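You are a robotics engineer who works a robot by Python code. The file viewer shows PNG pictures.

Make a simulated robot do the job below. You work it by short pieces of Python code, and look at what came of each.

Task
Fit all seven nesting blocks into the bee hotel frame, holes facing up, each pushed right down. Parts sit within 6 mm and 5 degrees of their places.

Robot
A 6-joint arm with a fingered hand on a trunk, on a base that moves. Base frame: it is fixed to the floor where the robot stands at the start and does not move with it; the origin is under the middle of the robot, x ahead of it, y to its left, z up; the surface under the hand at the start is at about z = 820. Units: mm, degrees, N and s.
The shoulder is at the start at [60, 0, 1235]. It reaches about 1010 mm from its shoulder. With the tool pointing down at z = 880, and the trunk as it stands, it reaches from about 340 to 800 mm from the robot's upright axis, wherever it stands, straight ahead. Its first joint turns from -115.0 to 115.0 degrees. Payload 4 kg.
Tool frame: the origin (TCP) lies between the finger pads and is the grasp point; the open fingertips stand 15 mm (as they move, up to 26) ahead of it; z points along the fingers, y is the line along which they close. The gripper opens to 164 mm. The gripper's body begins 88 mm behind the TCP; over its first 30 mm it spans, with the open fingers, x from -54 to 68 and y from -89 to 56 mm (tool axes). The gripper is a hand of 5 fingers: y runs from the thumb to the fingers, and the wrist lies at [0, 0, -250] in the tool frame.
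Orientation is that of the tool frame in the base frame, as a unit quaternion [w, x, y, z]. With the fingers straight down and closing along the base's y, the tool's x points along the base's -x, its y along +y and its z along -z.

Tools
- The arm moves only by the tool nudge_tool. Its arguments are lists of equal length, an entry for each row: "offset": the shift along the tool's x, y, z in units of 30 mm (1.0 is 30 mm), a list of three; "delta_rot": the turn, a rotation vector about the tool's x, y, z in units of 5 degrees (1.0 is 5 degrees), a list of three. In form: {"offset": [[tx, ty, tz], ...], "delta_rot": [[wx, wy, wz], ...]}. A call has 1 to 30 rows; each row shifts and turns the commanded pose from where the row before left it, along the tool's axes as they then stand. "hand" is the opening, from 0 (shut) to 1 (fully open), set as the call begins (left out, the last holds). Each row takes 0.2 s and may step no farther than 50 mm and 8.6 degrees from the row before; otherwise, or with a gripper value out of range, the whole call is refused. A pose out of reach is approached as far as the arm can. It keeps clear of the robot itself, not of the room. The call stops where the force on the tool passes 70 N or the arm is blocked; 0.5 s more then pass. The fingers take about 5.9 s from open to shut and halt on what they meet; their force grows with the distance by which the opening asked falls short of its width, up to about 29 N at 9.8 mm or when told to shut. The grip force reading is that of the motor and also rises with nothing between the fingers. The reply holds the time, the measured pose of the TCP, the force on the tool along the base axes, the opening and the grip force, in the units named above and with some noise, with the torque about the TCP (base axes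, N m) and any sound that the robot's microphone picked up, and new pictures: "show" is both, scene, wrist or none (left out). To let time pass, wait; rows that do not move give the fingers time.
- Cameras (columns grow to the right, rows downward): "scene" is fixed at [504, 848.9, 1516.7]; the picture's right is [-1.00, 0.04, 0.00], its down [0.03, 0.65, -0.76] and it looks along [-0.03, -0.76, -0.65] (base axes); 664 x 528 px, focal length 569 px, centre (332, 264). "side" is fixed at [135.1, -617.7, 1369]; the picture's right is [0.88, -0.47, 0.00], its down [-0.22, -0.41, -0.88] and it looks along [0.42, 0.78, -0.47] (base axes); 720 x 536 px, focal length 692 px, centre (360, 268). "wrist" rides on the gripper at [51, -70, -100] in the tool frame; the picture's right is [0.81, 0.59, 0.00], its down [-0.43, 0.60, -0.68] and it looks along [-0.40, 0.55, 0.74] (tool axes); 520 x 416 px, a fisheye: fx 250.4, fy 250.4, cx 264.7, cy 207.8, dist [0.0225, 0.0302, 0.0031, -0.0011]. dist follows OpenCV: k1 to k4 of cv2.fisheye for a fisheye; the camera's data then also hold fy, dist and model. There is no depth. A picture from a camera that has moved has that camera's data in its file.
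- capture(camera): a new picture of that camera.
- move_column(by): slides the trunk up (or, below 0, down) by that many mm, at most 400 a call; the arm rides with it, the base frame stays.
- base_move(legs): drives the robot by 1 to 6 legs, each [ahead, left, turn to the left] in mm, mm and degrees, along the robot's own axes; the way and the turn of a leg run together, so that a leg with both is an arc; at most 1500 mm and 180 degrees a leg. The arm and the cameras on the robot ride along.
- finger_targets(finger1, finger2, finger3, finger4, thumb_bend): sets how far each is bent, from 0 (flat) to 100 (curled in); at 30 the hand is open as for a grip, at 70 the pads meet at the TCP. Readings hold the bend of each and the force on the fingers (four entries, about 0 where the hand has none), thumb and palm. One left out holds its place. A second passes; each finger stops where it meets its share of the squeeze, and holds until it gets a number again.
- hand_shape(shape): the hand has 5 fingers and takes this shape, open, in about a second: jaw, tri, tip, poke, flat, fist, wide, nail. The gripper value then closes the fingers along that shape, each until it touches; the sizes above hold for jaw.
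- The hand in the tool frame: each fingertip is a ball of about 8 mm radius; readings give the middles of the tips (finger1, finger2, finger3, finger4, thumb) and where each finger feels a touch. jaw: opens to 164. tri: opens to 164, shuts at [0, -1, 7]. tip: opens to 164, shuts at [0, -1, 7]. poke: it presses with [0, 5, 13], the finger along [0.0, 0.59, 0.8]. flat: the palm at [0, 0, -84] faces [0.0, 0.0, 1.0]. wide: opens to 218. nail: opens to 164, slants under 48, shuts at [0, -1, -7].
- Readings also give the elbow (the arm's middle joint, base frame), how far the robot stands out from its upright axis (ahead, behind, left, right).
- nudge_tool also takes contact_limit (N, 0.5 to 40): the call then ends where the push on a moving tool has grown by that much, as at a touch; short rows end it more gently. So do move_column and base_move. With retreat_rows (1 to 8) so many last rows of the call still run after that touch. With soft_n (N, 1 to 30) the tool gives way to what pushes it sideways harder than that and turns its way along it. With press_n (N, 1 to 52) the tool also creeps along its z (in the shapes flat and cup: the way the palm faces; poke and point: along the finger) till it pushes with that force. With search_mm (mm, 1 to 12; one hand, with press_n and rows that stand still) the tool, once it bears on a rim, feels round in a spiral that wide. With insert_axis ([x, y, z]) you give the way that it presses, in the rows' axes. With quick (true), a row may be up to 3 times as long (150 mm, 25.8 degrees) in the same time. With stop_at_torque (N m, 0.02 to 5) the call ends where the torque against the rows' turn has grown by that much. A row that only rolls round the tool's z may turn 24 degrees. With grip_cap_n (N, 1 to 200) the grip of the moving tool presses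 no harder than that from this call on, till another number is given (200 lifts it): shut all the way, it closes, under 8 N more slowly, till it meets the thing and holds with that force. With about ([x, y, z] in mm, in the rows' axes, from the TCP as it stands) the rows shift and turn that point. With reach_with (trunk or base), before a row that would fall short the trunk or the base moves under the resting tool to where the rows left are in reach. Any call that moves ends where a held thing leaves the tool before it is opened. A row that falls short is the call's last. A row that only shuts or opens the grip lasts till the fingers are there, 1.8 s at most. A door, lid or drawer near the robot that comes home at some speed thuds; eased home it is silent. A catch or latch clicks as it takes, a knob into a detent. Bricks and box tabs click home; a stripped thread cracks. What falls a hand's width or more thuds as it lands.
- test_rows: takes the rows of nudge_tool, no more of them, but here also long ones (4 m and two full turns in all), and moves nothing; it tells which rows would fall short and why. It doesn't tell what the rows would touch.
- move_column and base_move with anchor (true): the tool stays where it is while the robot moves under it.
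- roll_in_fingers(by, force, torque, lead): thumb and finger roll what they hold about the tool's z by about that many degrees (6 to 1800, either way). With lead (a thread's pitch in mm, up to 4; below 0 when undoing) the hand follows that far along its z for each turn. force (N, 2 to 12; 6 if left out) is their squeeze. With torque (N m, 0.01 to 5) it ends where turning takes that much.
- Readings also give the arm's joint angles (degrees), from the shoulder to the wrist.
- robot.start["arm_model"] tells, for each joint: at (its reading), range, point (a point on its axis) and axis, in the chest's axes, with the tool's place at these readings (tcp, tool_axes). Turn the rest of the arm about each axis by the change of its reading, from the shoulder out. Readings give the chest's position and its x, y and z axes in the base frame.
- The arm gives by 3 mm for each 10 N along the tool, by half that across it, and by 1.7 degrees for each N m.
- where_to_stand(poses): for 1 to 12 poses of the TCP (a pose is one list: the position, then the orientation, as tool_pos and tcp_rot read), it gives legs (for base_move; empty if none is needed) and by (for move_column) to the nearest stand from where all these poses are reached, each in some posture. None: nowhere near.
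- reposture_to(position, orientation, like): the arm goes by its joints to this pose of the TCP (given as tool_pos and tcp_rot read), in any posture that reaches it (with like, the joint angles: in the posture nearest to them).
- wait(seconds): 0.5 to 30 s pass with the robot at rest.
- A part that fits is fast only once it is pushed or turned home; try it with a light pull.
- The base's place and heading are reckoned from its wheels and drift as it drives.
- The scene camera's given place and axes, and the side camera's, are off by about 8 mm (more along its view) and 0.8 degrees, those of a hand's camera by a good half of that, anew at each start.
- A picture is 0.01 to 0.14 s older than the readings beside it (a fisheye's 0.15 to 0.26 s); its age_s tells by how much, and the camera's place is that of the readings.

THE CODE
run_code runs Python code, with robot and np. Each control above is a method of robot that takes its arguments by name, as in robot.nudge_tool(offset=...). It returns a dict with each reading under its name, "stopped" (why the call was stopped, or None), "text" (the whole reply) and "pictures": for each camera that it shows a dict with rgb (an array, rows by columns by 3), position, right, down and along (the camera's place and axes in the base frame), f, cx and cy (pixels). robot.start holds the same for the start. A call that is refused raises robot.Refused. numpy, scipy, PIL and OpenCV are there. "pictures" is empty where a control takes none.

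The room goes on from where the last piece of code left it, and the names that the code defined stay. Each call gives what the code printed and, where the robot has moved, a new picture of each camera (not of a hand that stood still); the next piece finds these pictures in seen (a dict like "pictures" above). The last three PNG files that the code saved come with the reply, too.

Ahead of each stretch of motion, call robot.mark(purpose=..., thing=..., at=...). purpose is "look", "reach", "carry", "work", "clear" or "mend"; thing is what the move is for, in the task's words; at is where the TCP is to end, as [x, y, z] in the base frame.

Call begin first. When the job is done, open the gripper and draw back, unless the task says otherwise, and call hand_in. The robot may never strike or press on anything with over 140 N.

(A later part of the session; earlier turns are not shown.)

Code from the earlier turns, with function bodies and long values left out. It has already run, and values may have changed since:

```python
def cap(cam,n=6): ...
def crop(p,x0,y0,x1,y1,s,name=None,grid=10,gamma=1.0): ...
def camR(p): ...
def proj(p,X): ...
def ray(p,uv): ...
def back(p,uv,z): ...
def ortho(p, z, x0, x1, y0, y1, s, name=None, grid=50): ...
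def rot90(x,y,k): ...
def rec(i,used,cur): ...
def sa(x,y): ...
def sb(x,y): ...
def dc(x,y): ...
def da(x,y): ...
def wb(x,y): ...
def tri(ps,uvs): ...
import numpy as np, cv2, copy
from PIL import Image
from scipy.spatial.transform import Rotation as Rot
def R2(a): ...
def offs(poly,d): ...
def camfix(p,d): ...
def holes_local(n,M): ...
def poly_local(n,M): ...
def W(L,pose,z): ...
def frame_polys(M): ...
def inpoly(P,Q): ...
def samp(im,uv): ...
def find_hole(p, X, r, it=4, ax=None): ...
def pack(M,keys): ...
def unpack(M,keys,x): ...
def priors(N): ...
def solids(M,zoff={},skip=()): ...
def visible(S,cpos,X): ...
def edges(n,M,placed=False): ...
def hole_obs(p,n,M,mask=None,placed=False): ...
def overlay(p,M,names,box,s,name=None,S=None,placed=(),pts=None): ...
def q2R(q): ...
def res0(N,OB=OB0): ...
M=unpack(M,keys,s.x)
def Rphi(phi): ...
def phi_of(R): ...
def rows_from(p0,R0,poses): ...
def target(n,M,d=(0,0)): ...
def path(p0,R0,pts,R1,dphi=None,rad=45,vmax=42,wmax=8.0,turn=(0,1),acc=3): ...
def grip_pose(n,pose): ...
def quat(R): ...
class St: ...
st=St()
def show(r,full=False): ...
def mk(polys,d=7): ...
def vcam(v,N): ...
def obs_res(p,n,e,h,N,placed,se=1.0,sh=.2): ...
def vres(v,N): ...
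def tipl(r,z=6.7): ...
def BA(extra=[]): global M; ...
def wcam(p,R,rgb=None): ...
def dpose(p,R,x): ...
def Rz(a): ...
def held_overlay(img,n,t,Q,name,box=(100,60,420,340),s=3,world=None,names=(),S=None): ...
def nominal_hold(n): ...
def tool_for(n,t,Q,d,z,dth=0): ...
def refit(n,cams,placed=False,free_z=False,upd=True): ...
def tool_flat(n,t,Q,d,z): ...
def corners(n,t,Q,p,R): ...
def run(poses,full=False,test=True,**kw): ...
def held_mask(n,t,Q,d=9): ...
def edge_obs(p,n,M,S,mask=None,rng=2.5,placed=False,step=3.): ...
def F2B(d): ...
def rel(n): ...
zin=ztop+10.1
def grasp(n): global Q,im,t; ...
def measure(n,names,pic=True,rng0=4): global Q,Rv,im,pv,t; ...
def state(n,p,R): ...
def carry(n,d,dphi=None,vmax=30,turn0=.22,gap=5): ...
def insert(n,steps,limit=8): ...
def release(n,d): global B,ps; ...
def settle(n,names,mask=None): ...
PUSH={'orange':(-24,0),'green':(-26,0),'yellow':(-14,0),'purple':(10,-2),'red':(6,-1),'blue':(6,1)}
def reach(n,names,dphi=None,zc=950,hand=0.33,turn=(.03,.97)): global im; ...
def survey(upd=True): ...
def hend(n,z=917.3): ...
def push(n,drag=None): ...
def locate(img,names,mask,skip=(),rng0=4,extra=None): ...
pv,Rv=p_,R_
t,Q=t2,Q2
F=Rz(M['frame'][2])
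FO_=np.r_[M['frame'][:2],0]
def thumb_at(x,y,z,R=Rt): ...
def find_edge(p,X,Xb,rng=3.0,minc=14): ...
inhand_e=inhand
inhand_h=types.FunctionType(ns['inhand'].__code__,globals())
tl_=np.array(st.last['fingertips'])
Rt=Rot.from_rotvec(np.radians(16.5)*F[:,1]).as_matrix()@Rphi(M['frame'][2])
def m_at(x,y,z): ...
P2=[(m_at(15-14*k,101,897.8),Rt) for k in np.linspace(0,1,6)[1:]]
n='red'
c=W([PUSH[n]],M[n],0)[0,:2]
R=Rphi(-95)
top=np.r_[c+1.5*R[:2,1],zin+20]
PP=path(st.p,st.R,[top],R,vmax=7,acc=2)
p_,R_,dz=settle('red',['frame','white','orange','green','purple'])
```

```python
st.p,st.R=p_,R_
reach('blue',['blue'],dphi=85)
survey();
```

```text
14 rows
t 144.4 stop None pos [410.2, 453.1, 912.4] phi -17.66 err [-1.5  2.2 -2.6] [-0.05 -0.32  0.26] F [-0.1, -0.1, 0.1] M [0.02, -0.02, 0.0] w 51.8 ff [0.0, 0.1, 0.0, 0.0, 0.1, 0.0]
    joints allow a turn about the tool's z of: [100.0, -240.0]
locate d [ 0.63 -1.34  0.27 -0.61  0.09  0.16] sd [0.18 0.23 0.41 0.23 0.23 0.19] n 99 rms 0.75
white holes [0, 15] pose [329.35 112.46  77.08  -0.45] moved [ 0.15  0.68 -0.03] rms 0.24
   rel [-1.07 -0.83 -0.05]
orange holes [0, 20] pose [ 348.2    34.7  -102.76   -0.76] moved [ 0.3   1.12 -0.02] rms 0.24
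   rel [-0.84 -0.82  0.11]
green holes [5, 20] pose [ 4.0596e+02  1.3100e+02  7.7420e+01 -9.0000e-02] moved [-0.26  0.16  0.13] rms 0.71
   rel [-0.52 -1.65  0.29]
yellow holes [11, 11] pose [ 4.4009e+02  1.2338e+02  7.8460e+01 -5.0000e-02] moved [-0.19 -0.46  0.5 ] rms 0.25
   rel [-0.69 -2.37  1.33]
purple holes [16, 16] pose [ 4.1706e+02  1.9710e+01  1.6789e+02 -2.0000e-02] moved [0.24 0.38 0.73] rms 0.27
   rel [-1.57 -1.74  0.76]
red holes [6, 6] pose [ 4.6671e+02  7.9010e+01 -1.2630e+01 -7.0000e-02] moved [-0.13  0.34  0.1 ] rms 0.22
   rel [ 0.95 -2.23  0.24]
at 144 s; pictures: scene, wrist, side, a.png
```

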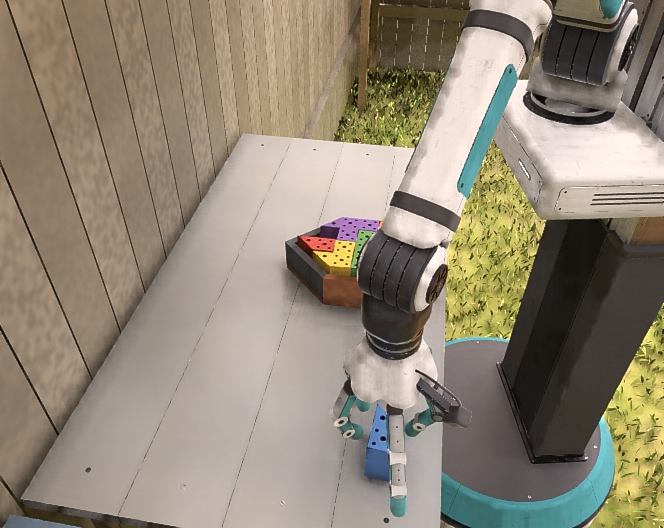

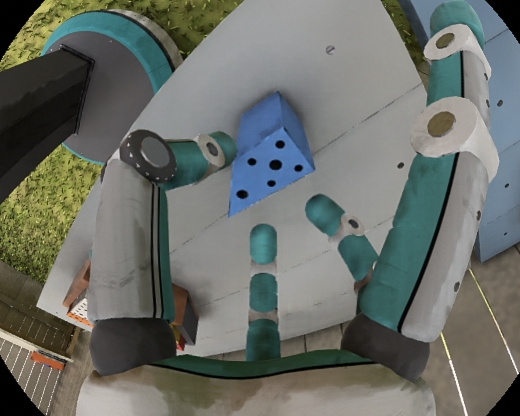

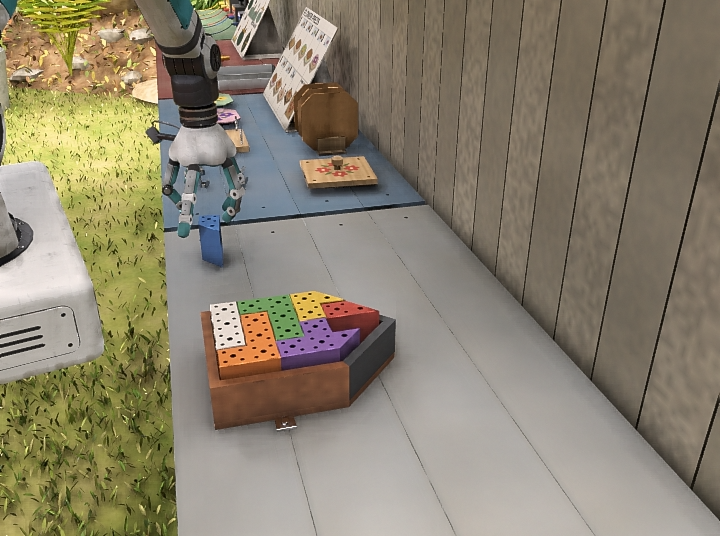

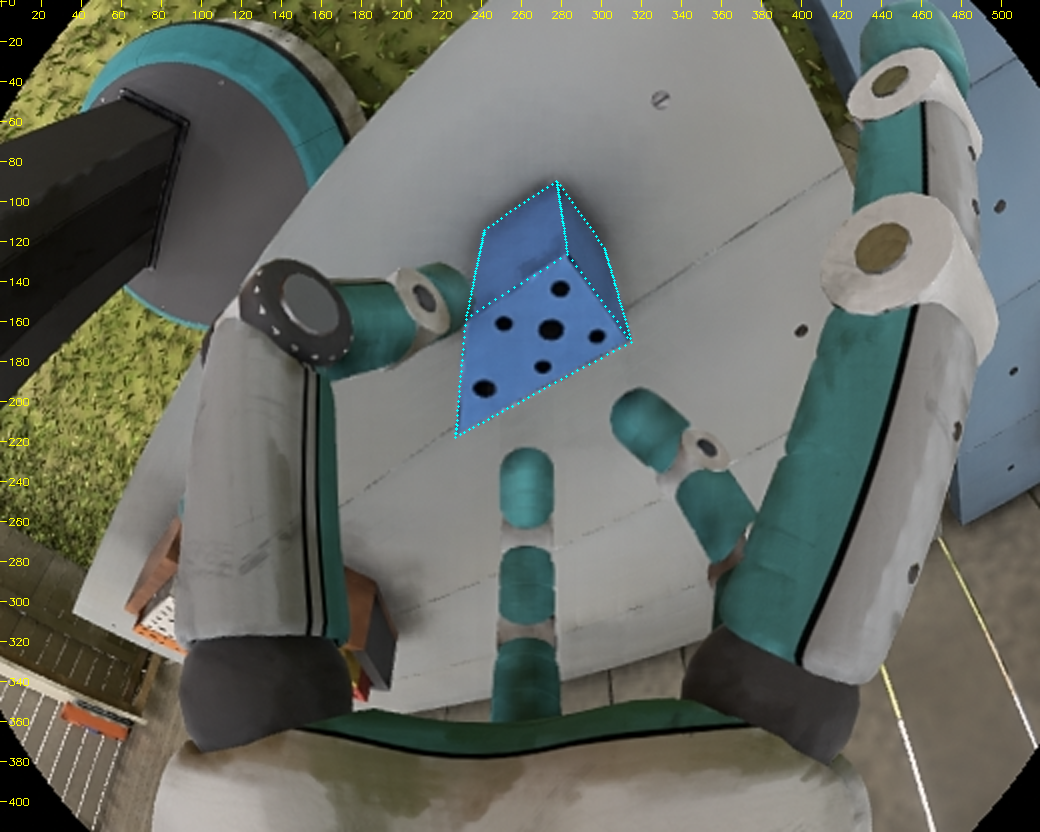

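```python
M['white']=np.array([329.20,111.79,77.11]);M['orange']=np.array([347.90,33.58,-102.74])
inhand=inhand_e
grasp('blue')
hw=M['c'][0]/2-M['g'][0];el=np.array([0,hw,-68.])
def edge_pose(x,dy,h,al,yaw=.6):
    RB=Rot.from_rotvec(-np.radians(al)*F[:,1]).as_matrix()@Rz(target('blue',M)[2]+yaw);R=RB@Q.T
    return FO_+F@[x,2.5*M['c'][0]+dy,zin+h]-R@(t+Q@el),R
if st.last['finger forces'][4]>18 and t[2]<-2.5 and np.abs(np.degrees(Q[:2,2])).max()<2.5:
    pb,Rb=edge_pose(10,2,6,11);zc=pb[2]+9
    robot.mark(purpose='carry',thing='blue nesting block',at=tool_for('blue',t,Q,(0,0),zin+22)[0].round(1).tolist())
    PP=path(st.p,st.R,[np.r_[st.p[:2],zc],np.r_[pb[:2],zc],pb],Rb,dphi=95,rad=[(28,40),(25,9)],vmax=30,wmax=7.6,turn=(.15,.98))
    r=run(PP)
    if not r['stopped']:
        measure('blue',['frame','white','orange','green','yellow','purple']);print(corners('blue',t,Q,pv,Rv).round(1))
```

```text
t 145.2 stop None pos [411.8, 455.4, 884.7] phi -18.39 err [ 0.1  4.5 -2.1] [ 0.39 -0.14 -0.47] F [-1.3, 0.1, -0.2] M [0.0, 0.02, -0.02] w 51.8 ff [0.0, 0.0, 0.0, 0.0, 0.0, 0.0]
    joints allow a turn about the tool's z of: [100.0, -240.0]
t 146.7 stop None pos [411.7, 455.4, 884.6] phi -18.39 err [ 0.   4.5 -2.2] [ 0.39 -0.14 -0.47] F [0.3, -0.2, 0.6] M [-0.02, 0.02, 0.01] w 34.9 ff [0.0, 14.2, 14.0, 0.0, 28.2, 0.0]
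    mean force: [-0.05, 0.08, 0.12]
    touch: [-, [12.5, 15.0, 5.7], [-12.0, 14.8, 6.3], -, [-0.3, -20.2, 5.5]]
    joints allow a turn about the tool's z of: [100.0, -240.0]
inhand blue 6 7 rms 0.39 d [-0.58  0.63 -1.26  0.37  0.16 -0.06] sd [0.13 0.18 0.26 0.31 0.18 0.15] t [ 7.42 -2.07 -5.26] tilt [-0.16  0.37] holes only [-0.25  0.39]
t 151.0 stop None pos [470.4, 51.9, 966.5] phi 77.46 err [-1.2  4.5 -4.9] [ 0.72  0.19 -0.29] F [-0.1, -0.4, -0.4] M [0.01, 0.03, 0.01] w 35.1 ff [0.0, 16.4, 16.2, 0.0, 32.6, 0.0]
    touch: [-, [12.9, 14.3, 5.7], [-13.0, 14.3, 6.2], -, [-0.1, -21.6, 5.7]]
    joints allow a turn about the tool's z of: [220.0, -120.0]
inhand blue 6 24 rms 0.26 d [ 0.05 -1.73 -0.14 -1.21 -0.04 -0.05] sd [0.1  0.14 0.2  0.19 0.15 0.12] t [ 7.47 -3.8  -5.4 ] tilt [-0.12 -0.83] holes only [-0.15 -0.63]
locate d [-0.38  0.57 -0.8   0.18 -0.33 -0.02] sd [0.11 0.11 0.17 0.09 0.08 0.03] n 123 rms 0.42
blue top off [-5.15  0.12 72.52] bottom off [5.350e+00 4.000e-02 7.333e+01] yaw 0.35 lean [-8.85  0.08]
[[ 29.9  72.2 976.2]
 [ 29.7 107.1 976.1]
 [ -4.7 141.4 970.7]
 [ -4.3  72.  970.8]
 [ 40.4  72.1 909. ]
 [ 40.2 107.  908.9]
 [  5.8 141.3 903.5]
 [  6.2  71.9 903.6]]
at 151 s; pictures: scene, wrist, side, a.png
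```

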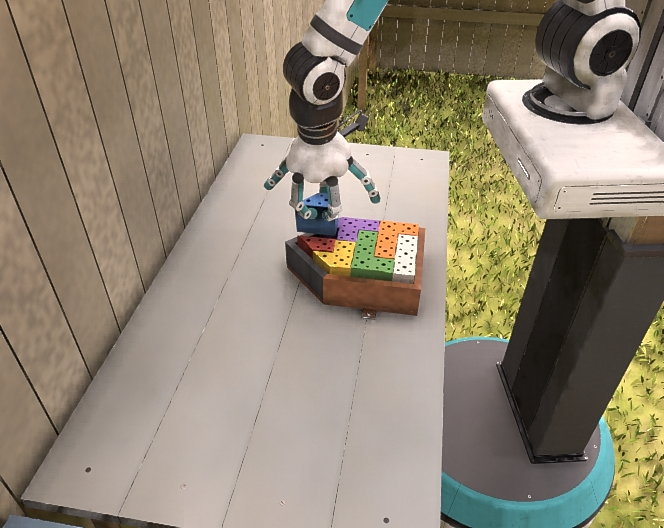

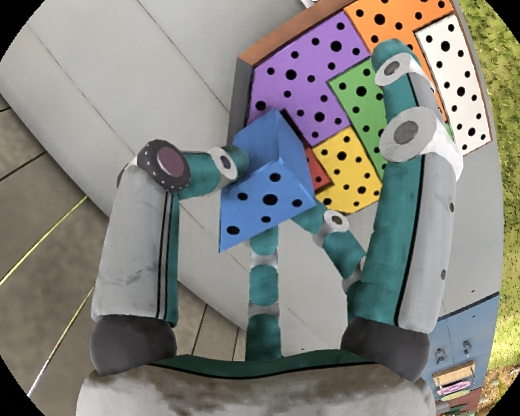

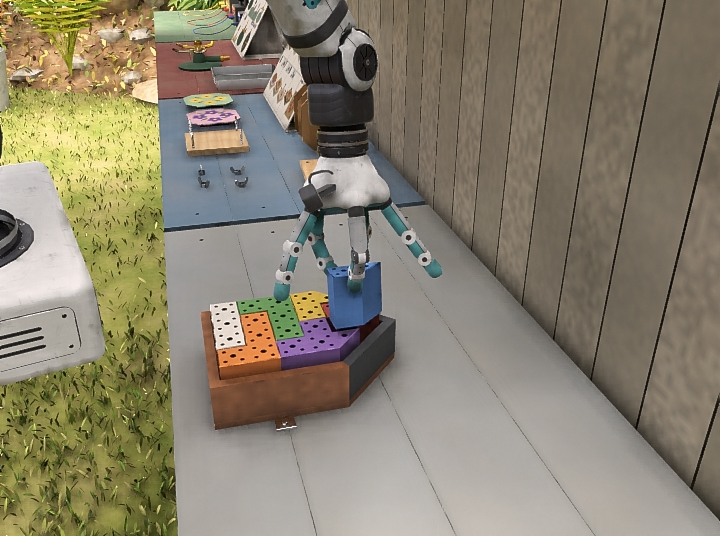

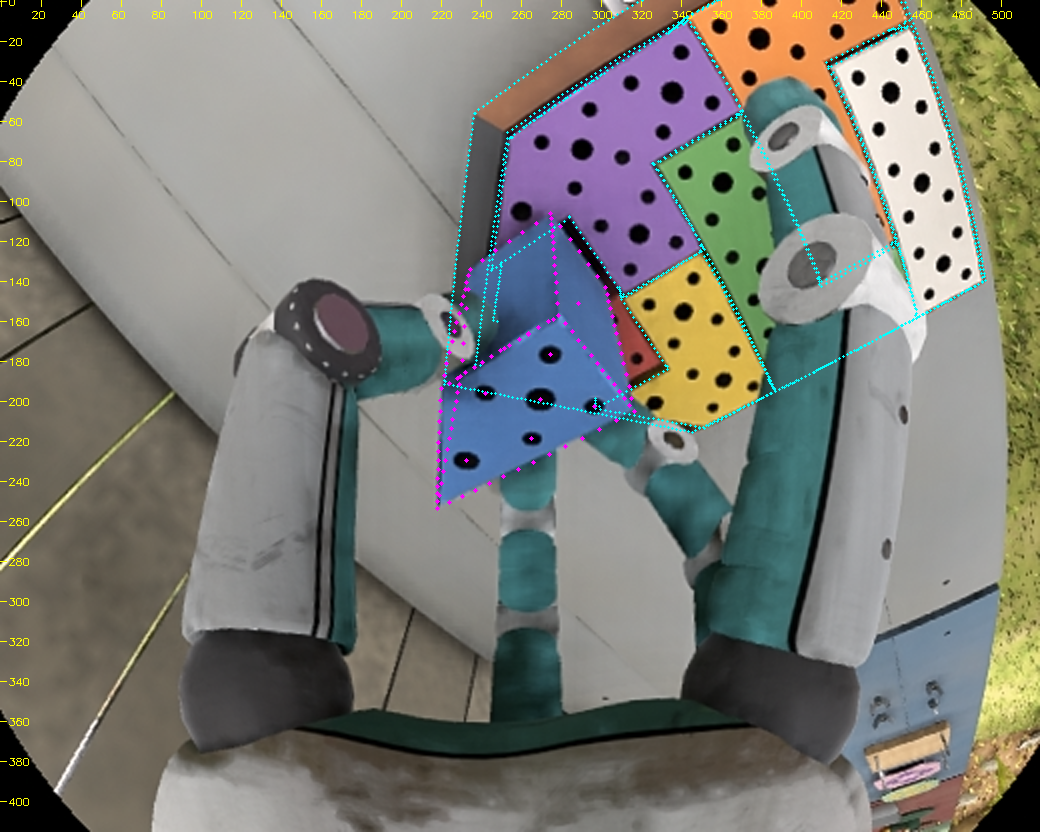

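```python
st.p,st.R=pv,Rv
r=run([edge_pose(5,.6,-1.5,9.5),edge_pose(3,.6,-4.2,9.5),edge_pose(0,.6,-4.2,9.5),edge_pose(-2.3,.6,-4.2,9.5),edge_pose(-3.8,.6,-4.2,9.2)],contact_limit=6)
inhand=inhand_h
measure('blue',['frame','white','orange','green','purple']);print(corners('blue',t,Q,pv,Rv).round(1))
print('purple',((W(poly_local('purple',M),M['purple'],0)[:,:2]-M['frame'][:2])@R2(M['frame'][2])).round(1)[2:5])
```

```text
t 152.4 stop None pos [473.0, 62.9, 960.2] phi 77.33 err [-0.2  2.2 -0.5] [-0.44  0.24 -0.32] F [-0.5, -0.1, -0.1] M [-0.02, 0.03, 0.02] w 34.4 ff [0.0, 16.3, 16.9, 0.0, 33.5, 0.1]
    touch: [-, [12.9, 13.5, 6.1], [-13.6, 14.3, 6.5], -, [0.2, -20.8, 6.1]]
    joints allow a turn about the tool's z of: [220.0, -120.0]
inhand blue 6 holes rms px 0.04 d [ 0.08 -0.14  0.05  0.53  0.15  0.07] sd [0.15 0.21 0.3  0.32 0.25 0.14] t [ 7.55 -3.94 -5.35] tilt [-0.27 -0.31]
locate d [-0.91 -1.64 -1.01  0.1  -0.28 -0.01] sd [0.14 0.12 0.26 0.1  0.12 0.03] n 108 rms 0.6
blue top off [-14.     0.12  65.99] bottom off [-2.140e+00  2.000e-02  6.703e+01] yaw 0.17 lean [-9.99  0.09]
[[ 20.9  72.1 970. ]
 [ 20.8 107.  969.9]
 [-13.3 141.5 963.8]
 [-13.1  72.  964. ]
 [ 32.8  72.  903. ]
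 [ 32.7 106.9 902.9]
 [ -1.5 141.4 896.8]
 [ -1.2  71.9 897. ]]
purple [[ 34.  103.7]
 [ 34.5  68.8]
 [ -1.2  68.4]]
at 152 s; pictures: scene, wrist, side, a.png
```

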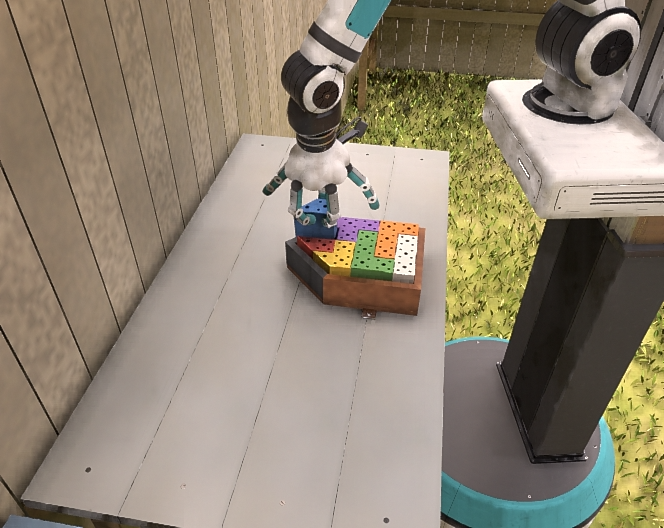

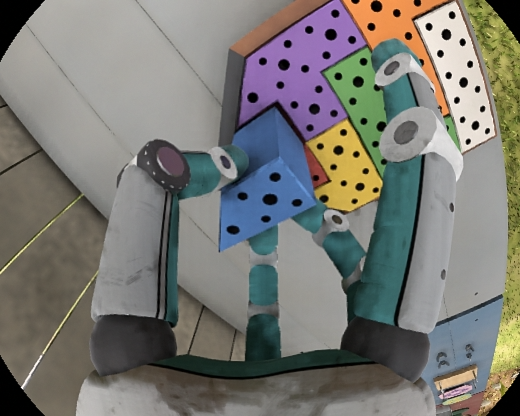

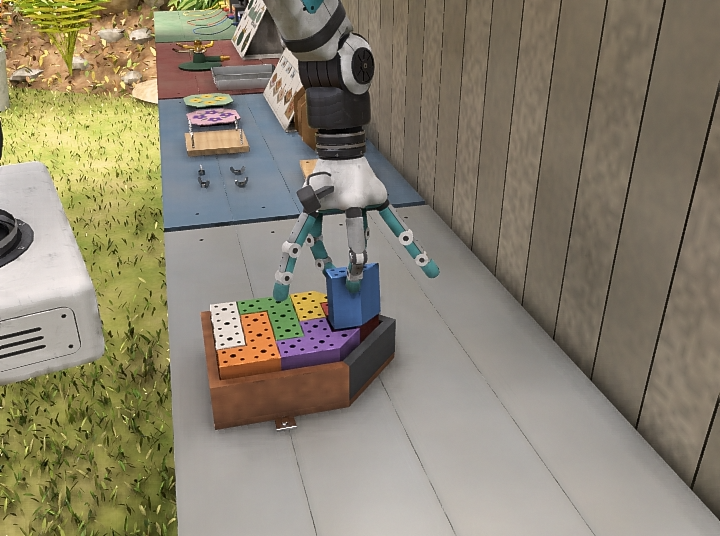

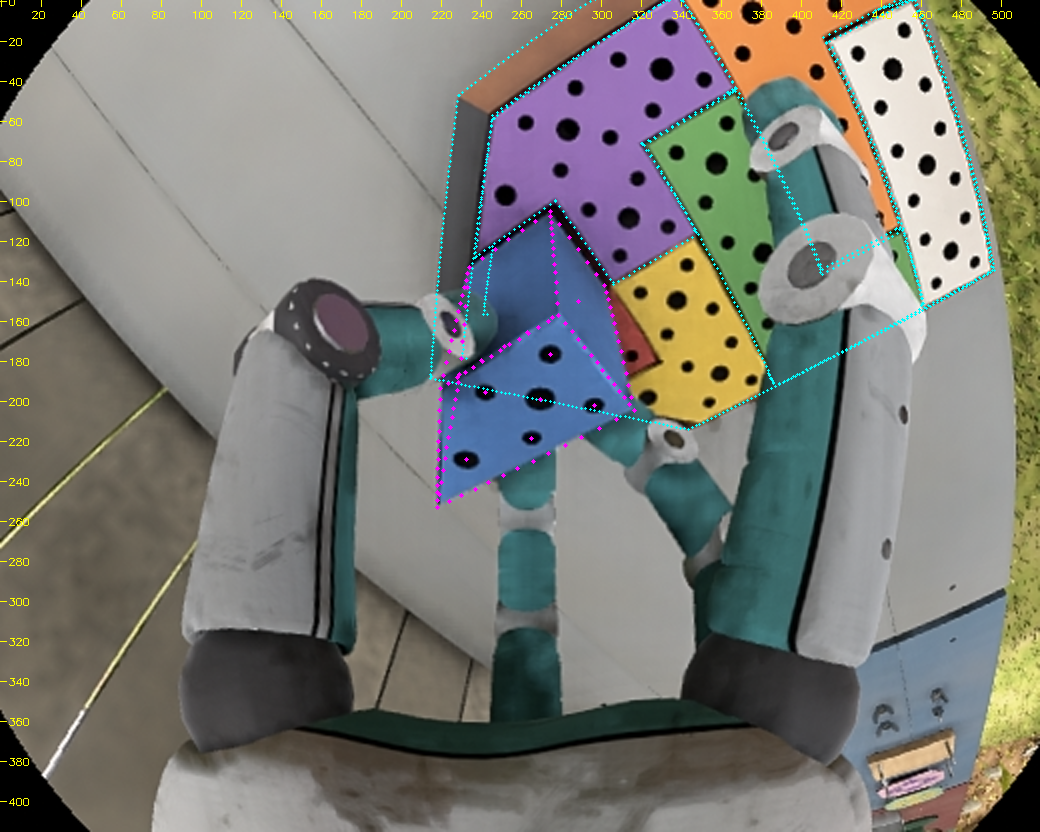

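```python
st.p,st.R=pv,Rv
r=run([edge_pose(-1.9,0,-5,8),edge_pose(-1.9,-.2,-6.5,5.5),edge_pose(-1.6,-.5,-8.5,3),edge_pose(-1.0,-.8,-11,1),edge_pose(-.5,-1,-14,0)],contact_limit=8)
measure('blue',['frame','white','orange','green']);print(corners('blue',t,Q,pv,Rv).round(1))
```

```text
t 153.9 stop None pos [469.6, 51.3, 946.9] phi 78.18 err [ 0.8  3.2 -2.7] [-0.11  0.13  0.49] F [-0.3, -0.1, -0.2] M [0.01, 0.02, 0.01] w 35.2 ff [0.0, 17.0, 17.1, 0.1, 34.0, 0.1]
    touch: [-, [12.5, 13.0, 5.8], [-12.6, 13.1, 6.2], -, [0.2, -21.7, 6.3]]
    joints allow a turn about the tool's z of: [240.0, -100.0]
inhand blue 6 holes rms px 0.04 d [-0.11 -0.25  0.   -0.3   0.14 -0.05] sd [0.14 0.2  0.28 0.32 0.24 0.15] t [ 7.44 -4.19 -5.35] tilt [-0.41 -0.61]
locate d [-1.42 -0.45  0.25  0.09 -0.18 -0.17] sd [0.13 0.14 0.28 0.09 0.12 0.04] n 79 rms 0.37
blue top off [-1.77 -1.25 53.33] bottom off [-2.12 -1.36 53.34] yaw 0.98 lean [0.29 0.09]
[[ 3.370e+01  7.100e+01  9.542e+02]
 [ 3.310e+01  1.059e+02  9.542e+02]
 [-2.100e+00  1.398e+02  9.543e+02]
 [-9.000e-01  7.040e+01  9.544e+02]
 [ 3.330e+01  7.090e+01  8.862e+02]
 [ 3.270e+01  1.058e+02  8.861e+02]
 [-2.400e+00  1.397e+02  8.863e+02]
 [-1.300e+00  7.030e+01  8.864e+02]]
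at 154 s; pictures: scene, wrist, side, a.png
```

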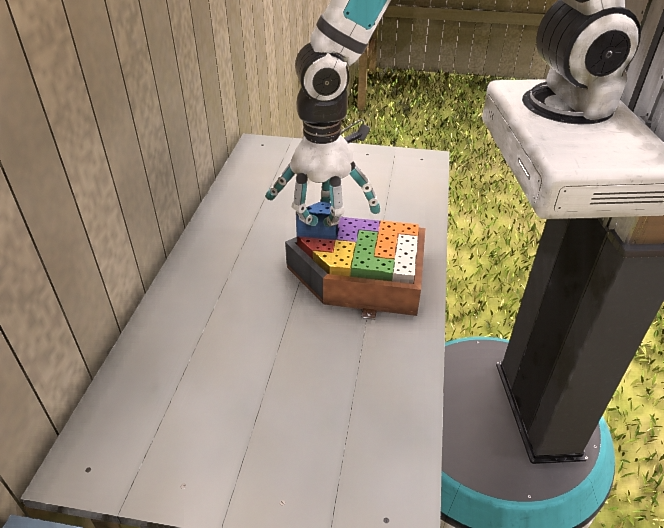

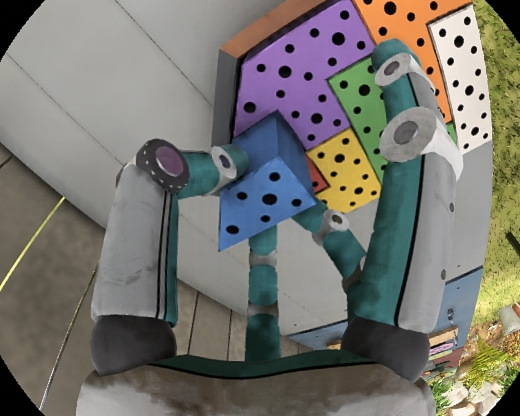

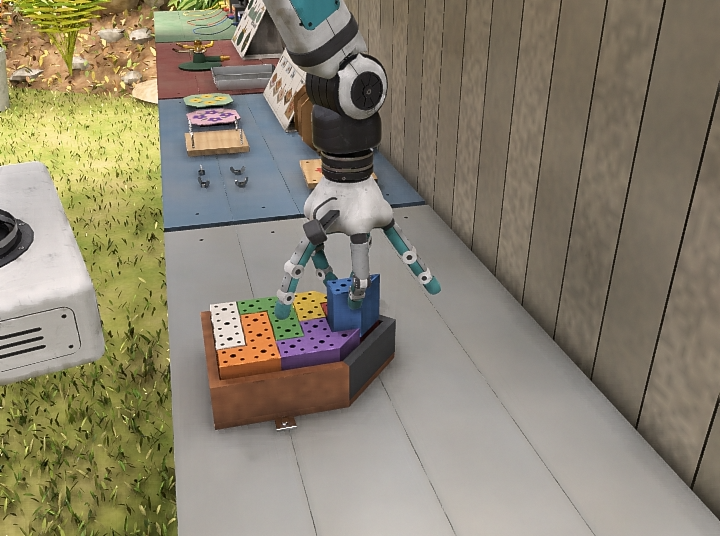

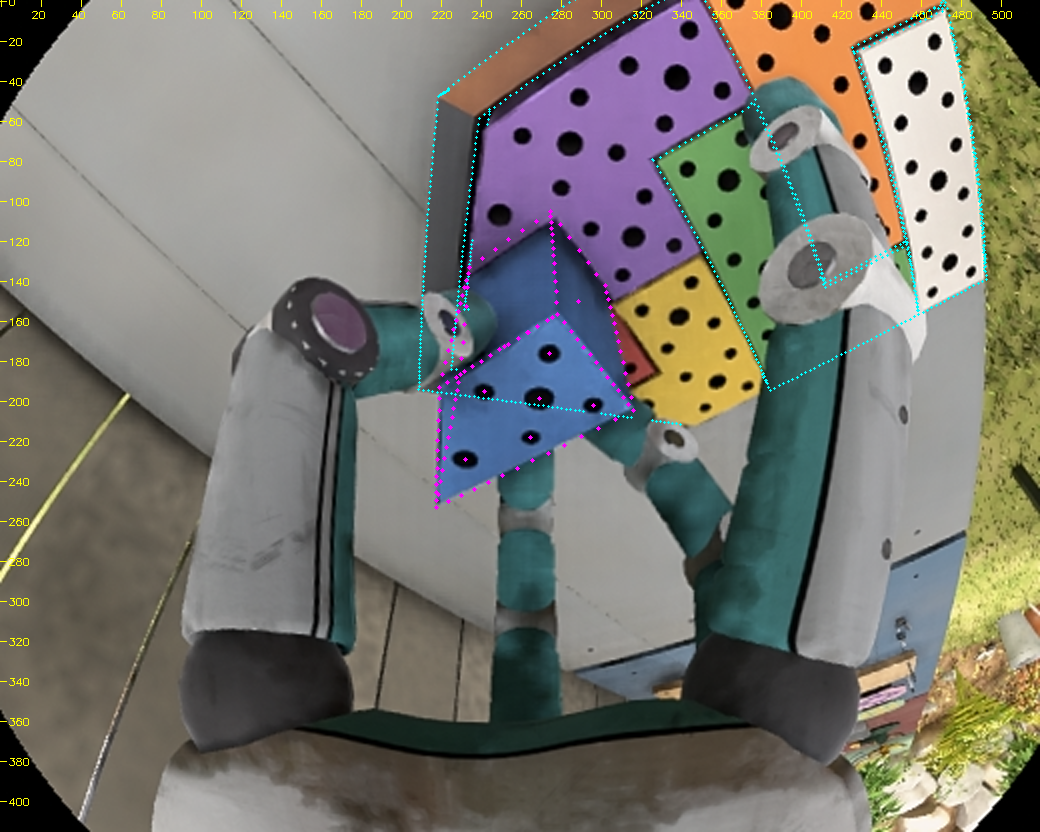

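```python
h=hend('blue',917.3);st.p,st.R=pv,Rv
r=run([tool_for('blue',t,Q,(x,-1.6),zin+z,.4) for x,z in((-1.3,50),(-1.1,45),(-1.1,39),(-1.1,33),(-1.1,27),(-1.1,h))],contact_limit=10)
measure('blue',['frame','white','orange','green'])
```

```text
t 155.6 stop None pos [468.4, 49.2, 916.1] phi 77.60 err [ 0.4  0.7 -1.2] [0.24 0.43 0.16] F [0.5, 0.0, -1.0] M [-0.01, 0.01, -0.01] w 34.6 ff [0.0, 16.7, 16.9, 0.1, 33.7, 0.0]
    touch: [-, [12.6, 12.9, 6.5], [-13.7, 13.0, 5.1], -, [-0.3, -22.3, 5.7]]
    joints allow a turn about the tool's z of: [240.0, -100.0]
inhand blue 6 holes rms px 0.04 d [ 0.01  0.07  0.18  0.37 -0.09  0.04] sd [0.14 0.2  0.28 0.33 0.24 0.14] t [ 7.44 -4.11 -5.16] tilt [-0.32 -0.24]
locate d [-0.32  0.63  2.98  0.06 -0.32 -0.08] sd [0.09 0.11 0.24 0.07 0.11 0.04] n 74 rms 0.49
blue top off [-0.91 -1.16 25.09] bottom off [-0.79 -1.25 25.09] yaw 0.45 lean [-0.1   0.08]
at 156 s; pictures: scene, wrist, side, a.png
```

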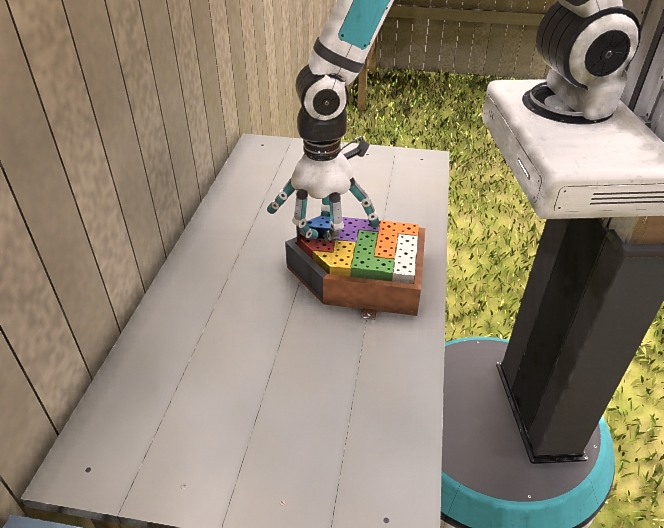

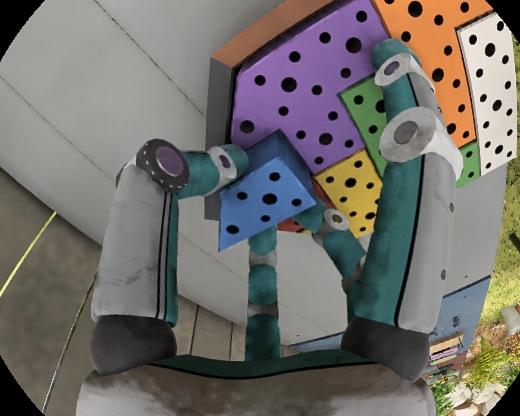

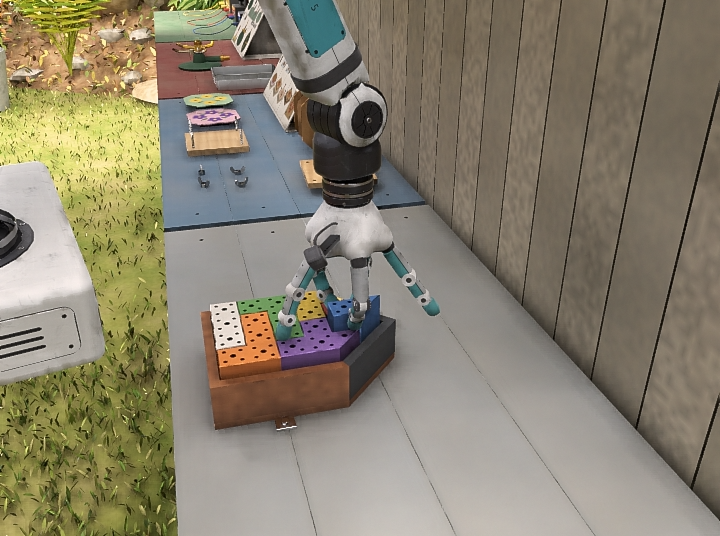

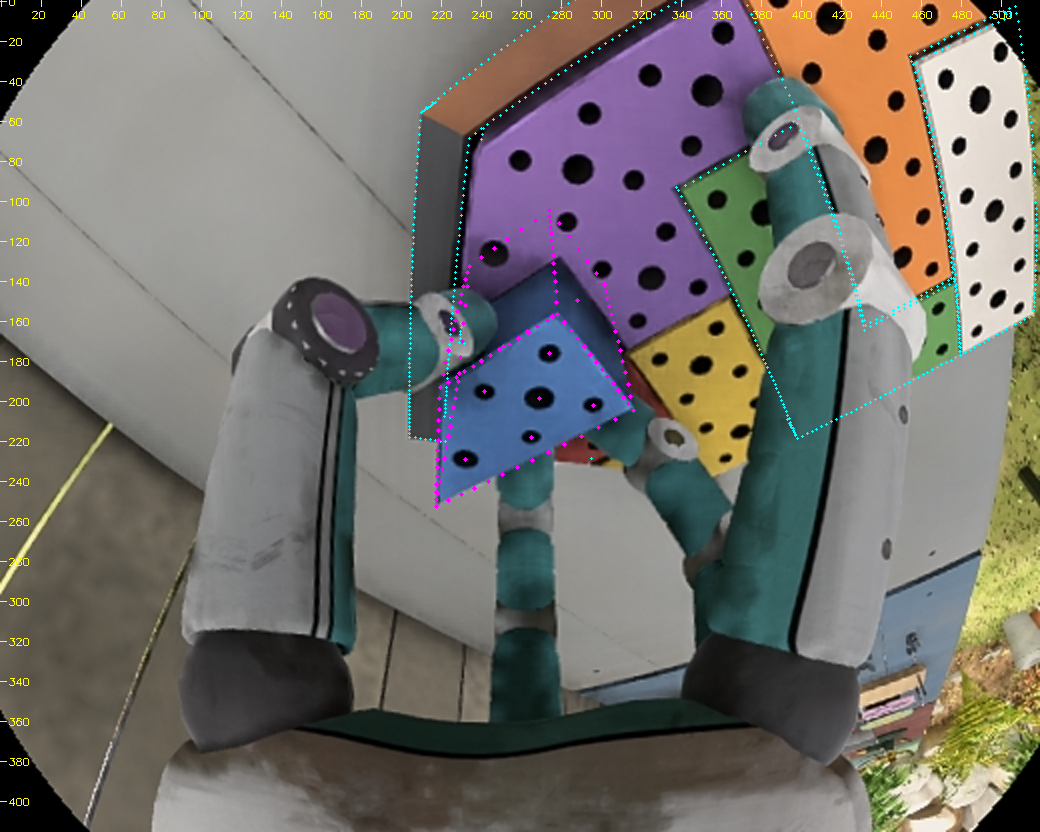

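```python
release('blue',None)
p_,R_,dz=settle('blue',['frame','white','orange','green'])
```

```text
t 157.1 stop None pos [468.2, 49.2, 915.6] phi 77.60 err [-0.2  1.  -5.3] [-0.19  0.22  0.08] F [0.1, 0.1, 0.6] M [-0.02, 0.01, -0.04] w 44.4 ff [0.0, 0.0, 0.0, 0.0, 0.0, 0.0]
    mean force: [-0.11, 0.2, -0.25]
    joints allow a turn about the tool's z of: [240.0, -100.0]
locate d [-0.25  0.77  0.28  0.11 -0.11 -0.05] sd [0.13 0.15 0.27 0.1  0.12 0.06] n 45 rms 0.4
blue holes [5] pose [ 4.6102e+02  4.6450e+01 -1.3240e+01 -4.5000e-01] moved [-0.12  1.8  -0.37] rms 0.15
rel [-1.73 -0.52 -0.37] dz -0.45
at 157 s; pictures: scene, wrist, side, a.png
```

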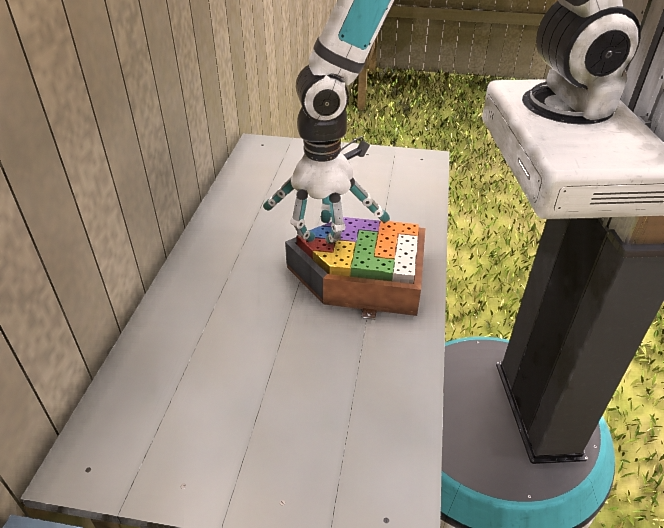

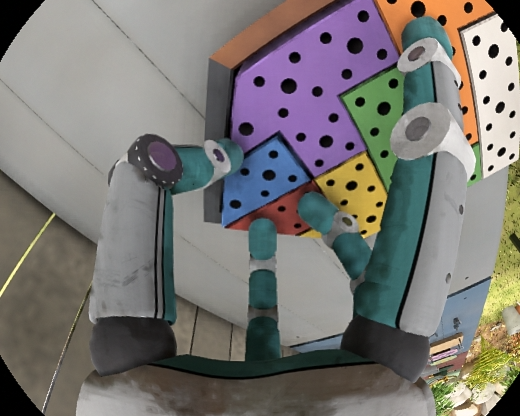

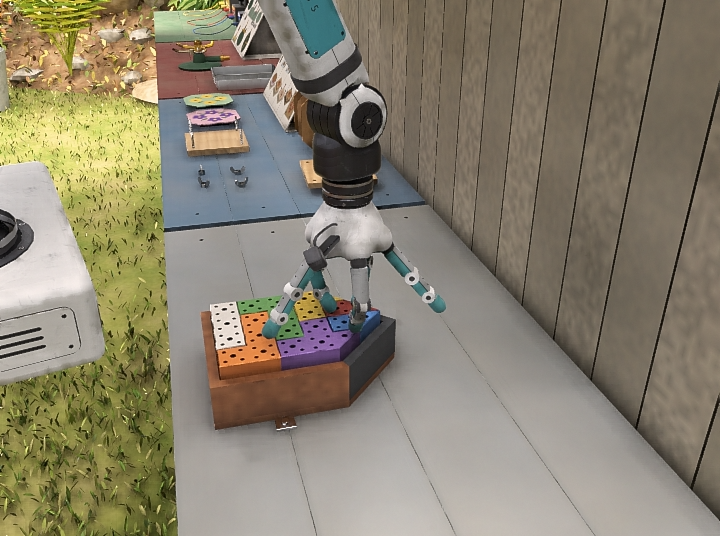

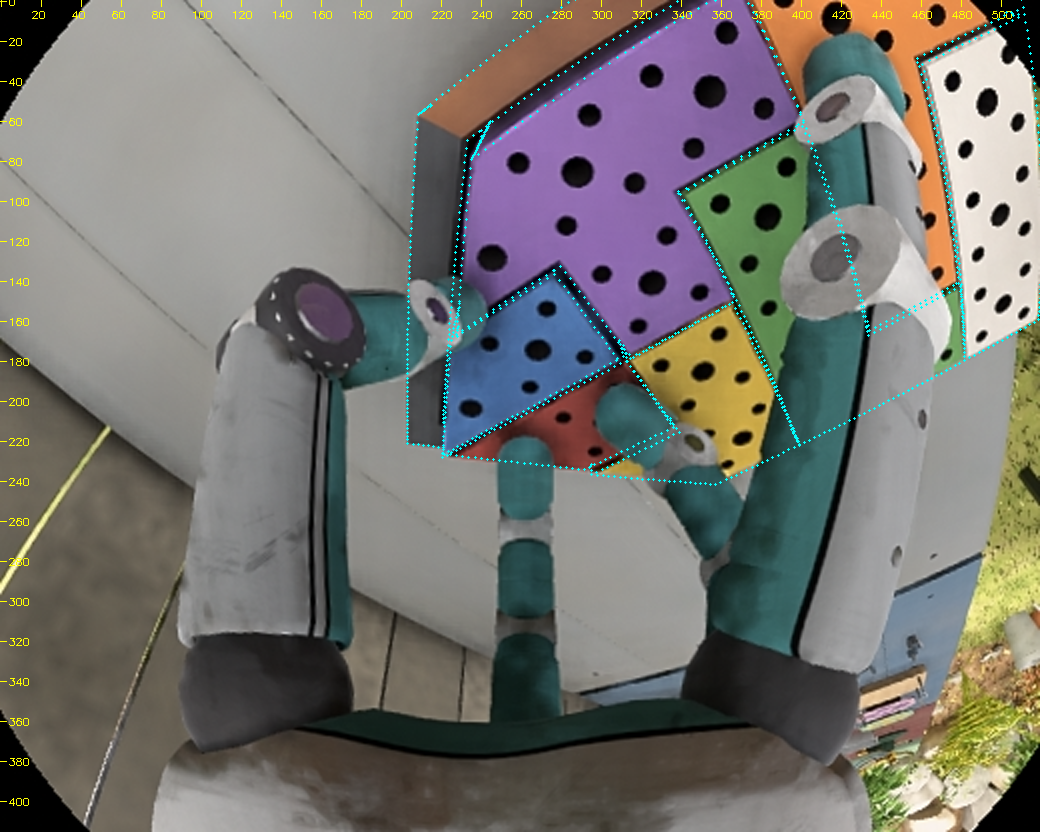

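```python
st.p,st.R=p_+[0,0,-.4],R_
push('blue')
M['red']=target('red',M,(-1.3,-2.2));c=W([(3,0)],M['red'],0)[0,:2];R=st.R;top=np.r_[c+1.5*R[:2,1],zin+19]
robot.mark(purpose='work',thing='red nesting block',at=[*top[:2].round(1).tolist(),round(zin+14,1)])
r=run(path(st.p,st.R,[st.p+[0,0,11],top+[0,0,8],top],R,rad=8,vmax=16,acc=2))
r=run([(top+[0,0,-2.5*i],R) for i in range(1,7)],contact_limit=10)
st.p=np.r_[top[:2],r['tool_pos'][2]+1.2];st.R=R
end=np.array([505.,40,1070])
robot.mark(purpose='clear',thing='bee hotel frame',at=end.tolist())
PP=path(st.p,st.R,[st.p+[0,0,50],end],R,vmax=9)
r=run(PP,hand=1.0)
pp_=survey()
Image.fromarray(np.hstack([ortho(pp_[c],zin,270,550,-40,200,2.5) for c in pp_])).save('a.png')
crop(pp_['side'],180,260,420,440,5,'b.png');
```

```text
t 158.6 stop None pos [468.3, 50.0, 920.1] phi 77.60 err [0.9 2.5 0.2] [0.01 0.11 0.06] F [-0.8, -0.7, 0.5] M [0.01, 0.05, -0.01] w 13.1 ff [0.1, 0.0, 0.0, 0.0, 0.1, 0.0]
    joints allow a turn about the tool's z of: [240.0, -100.0]
t 160.0 stop stopped in row 5: the force on the tool changed by as much as was asked; the commanded pose now lies on the row's line, as far along as the tool got pos [468.1, 49.6, 916.0] phi 77.60 err [ 0.7  2.1 11.1] [0.   0.   0.06] F [-0.7, 0.8, 0.8] M [0.05, -0.01, 0.01] w 11.6 ff [0.0, 0.1, 0.8, 0.0, 0.0, 0.0]
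    touch: [-, -, [-8.2, 10.1, 16.6], -, -]
    joints allow a turn about the tool's z of: [240.0, -100.0]
    stopped in row 5: the force on the tool changed by as much as was asked; the commanded pose now lies on the row's line, as far along as the tool got
t 161.2 stop None pos [472.2, 83.3, 918.3] phi 77.60 err [ 1.7  1.3 -1.6] [-0.11  0.01  0.06] F [0.1, 0.1, 0.0] M [0.03, 0.0, 0.01] w 11.6 ff [0.1, 0.1, 0.0, 0.0, 0.0, 0.0]
    joints allow a turn about the tool's z of: [240.0, -100.0]
t 162.5 stop stopped in row 4: the force on the tool changed by as much as was asked; the commanded pose now lies on the row's line, as far along as the tool got pos [471.6, 84.9, 916.1] phi 77.60 err [ 1.1  2.9 11.2] [0.   0.   0.06] F [0.4, 0.2, 1.8] M [0.0, -0.04, 0.03] w 11.7 ff [0.0, 0.4, 1.3, 0.0, 0.4, 0.1]
    touch: [-, [3.9, 13.0, 15.9], [-7.4, 10.6, 16.2], -, [-1.7, -14.9, 16.0]]
    joints allow a turn about the tool's z of: [240.0, -100.0]
    stopped in row 4: the force on the tool changed by as much as was asked; the commanded pose now lies on the row's line, as far along as the tool got
t 167.0 stop None pos [505.2, 43.0, 1067.5] phi 77.60 err [ 0.2  3.  -2.5] [0.01 0.11 0.06] F [0.2, -0.1, -1.0] M [0.0, -0.05, -0.01] w 163.9 ff [0.0, 0.1, 0.1, 0.0, 0.0, 0.1]
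    joints allow a turn about the tool's z of: [240.0, -100.0]
white holes [15, 15] pose [ 3.2920e+02  1.1178e+02  7.7110e+01 -2.0000e-02] moved [-0.   -0.01 -0.  ] rms 0.25
   rel [-0.38 -0.83 -0.02]
orange holes [20, 20] pose [ 3.4785e+02  3.3500e+01 -1.0286e+02  2.0000e-02] moved [-0.05 -0.08 -0.12] rms 0.28
   rel [ 0.41 -0.89  0.01]
green holes [20, 20] pose [ 4.0596e+02  1.3092e+02  7.7400e+01 -4.0000e-02] moved [ 0.01 -0.08 -0.02] rms 0.25
   rel [-0.44 -1.63  0.27]
yellow holes [11, 11] pose [ 4.4009e+02  1.2339e+02  7.8470e+01 -5.0000e-02] moved [-0.    0.    0.01] rms 0.25
   rel [-0.7  -2.38  1.34]
purple holes [16, 16] pose [ 4.1696e+02  1.9380e+01  1.6759e+02 -2.0000e-02] moved [-0.1  -0.34 -0.3 ] rms 0.31
   rel [-1.22 -1.76  0.46]
red holes [6, 6] pose [ 4.6728e+02  8.1270e+01 -1.2040e+01 -3.0000e-02] moved [0.04 0.08 0.83] rms 0.16
   rel [-1.39 -2.18  0.83]
blue holes [6, 6] pose [ 4.608e+02  4.643e+01 -1.317e+01 -6.000e-02] moved [-0.22 -0.02  0.07] rms 0.23
   rel [-1.67 -0.73 -0.3 ]
at 167 s; pictures: scene, wrist, side, a.png, b.png
```

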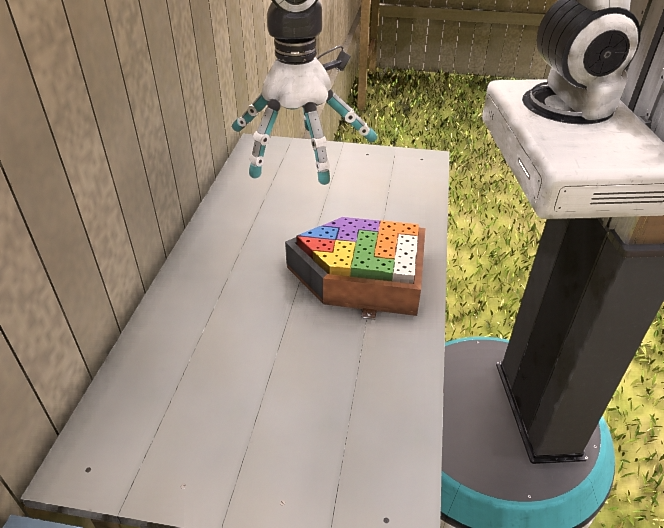

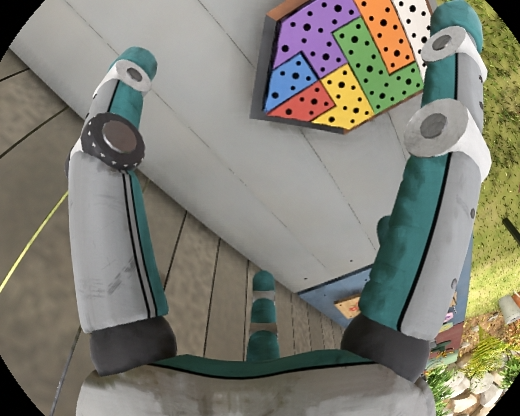

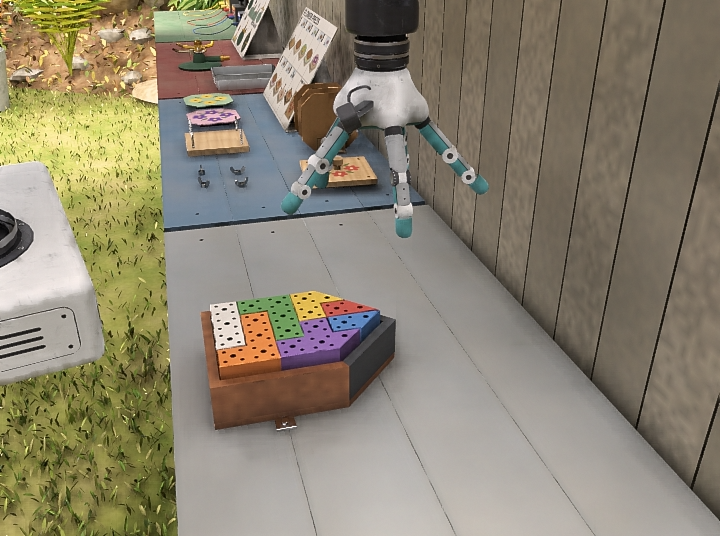

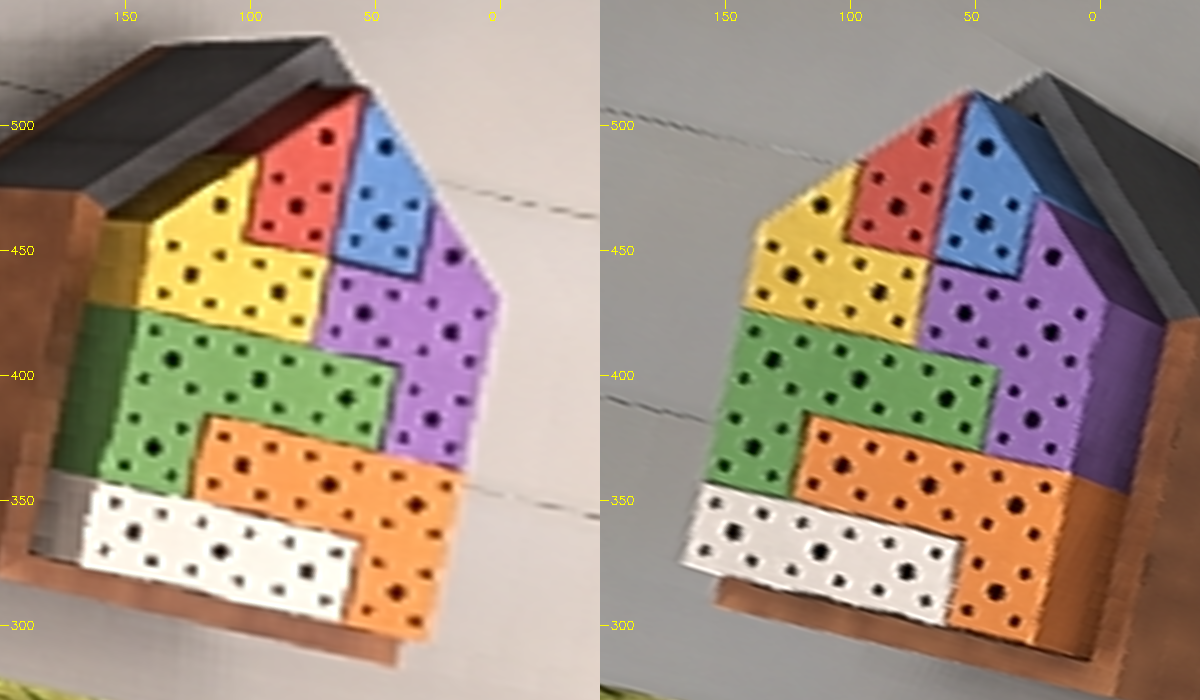

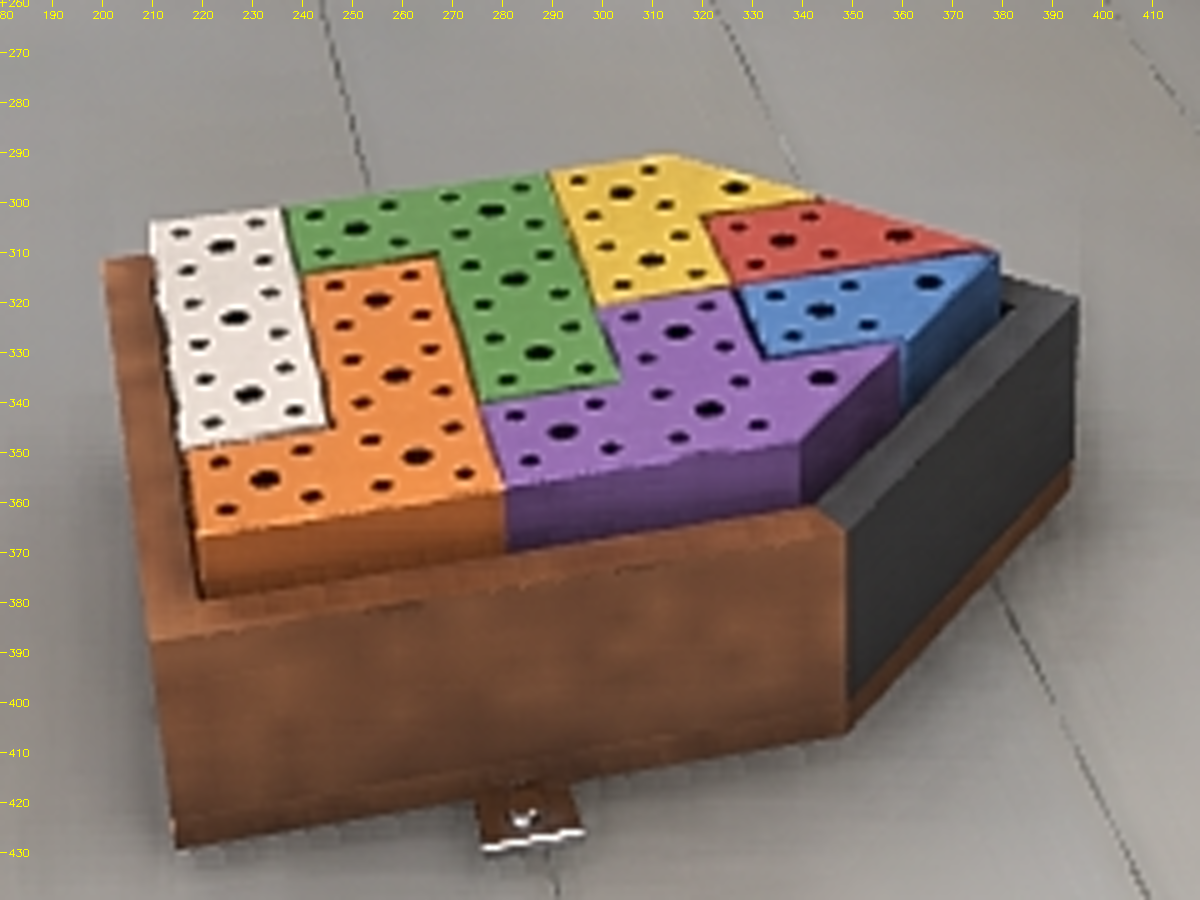

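Request:
hand_in()

```text
Handed in.
```

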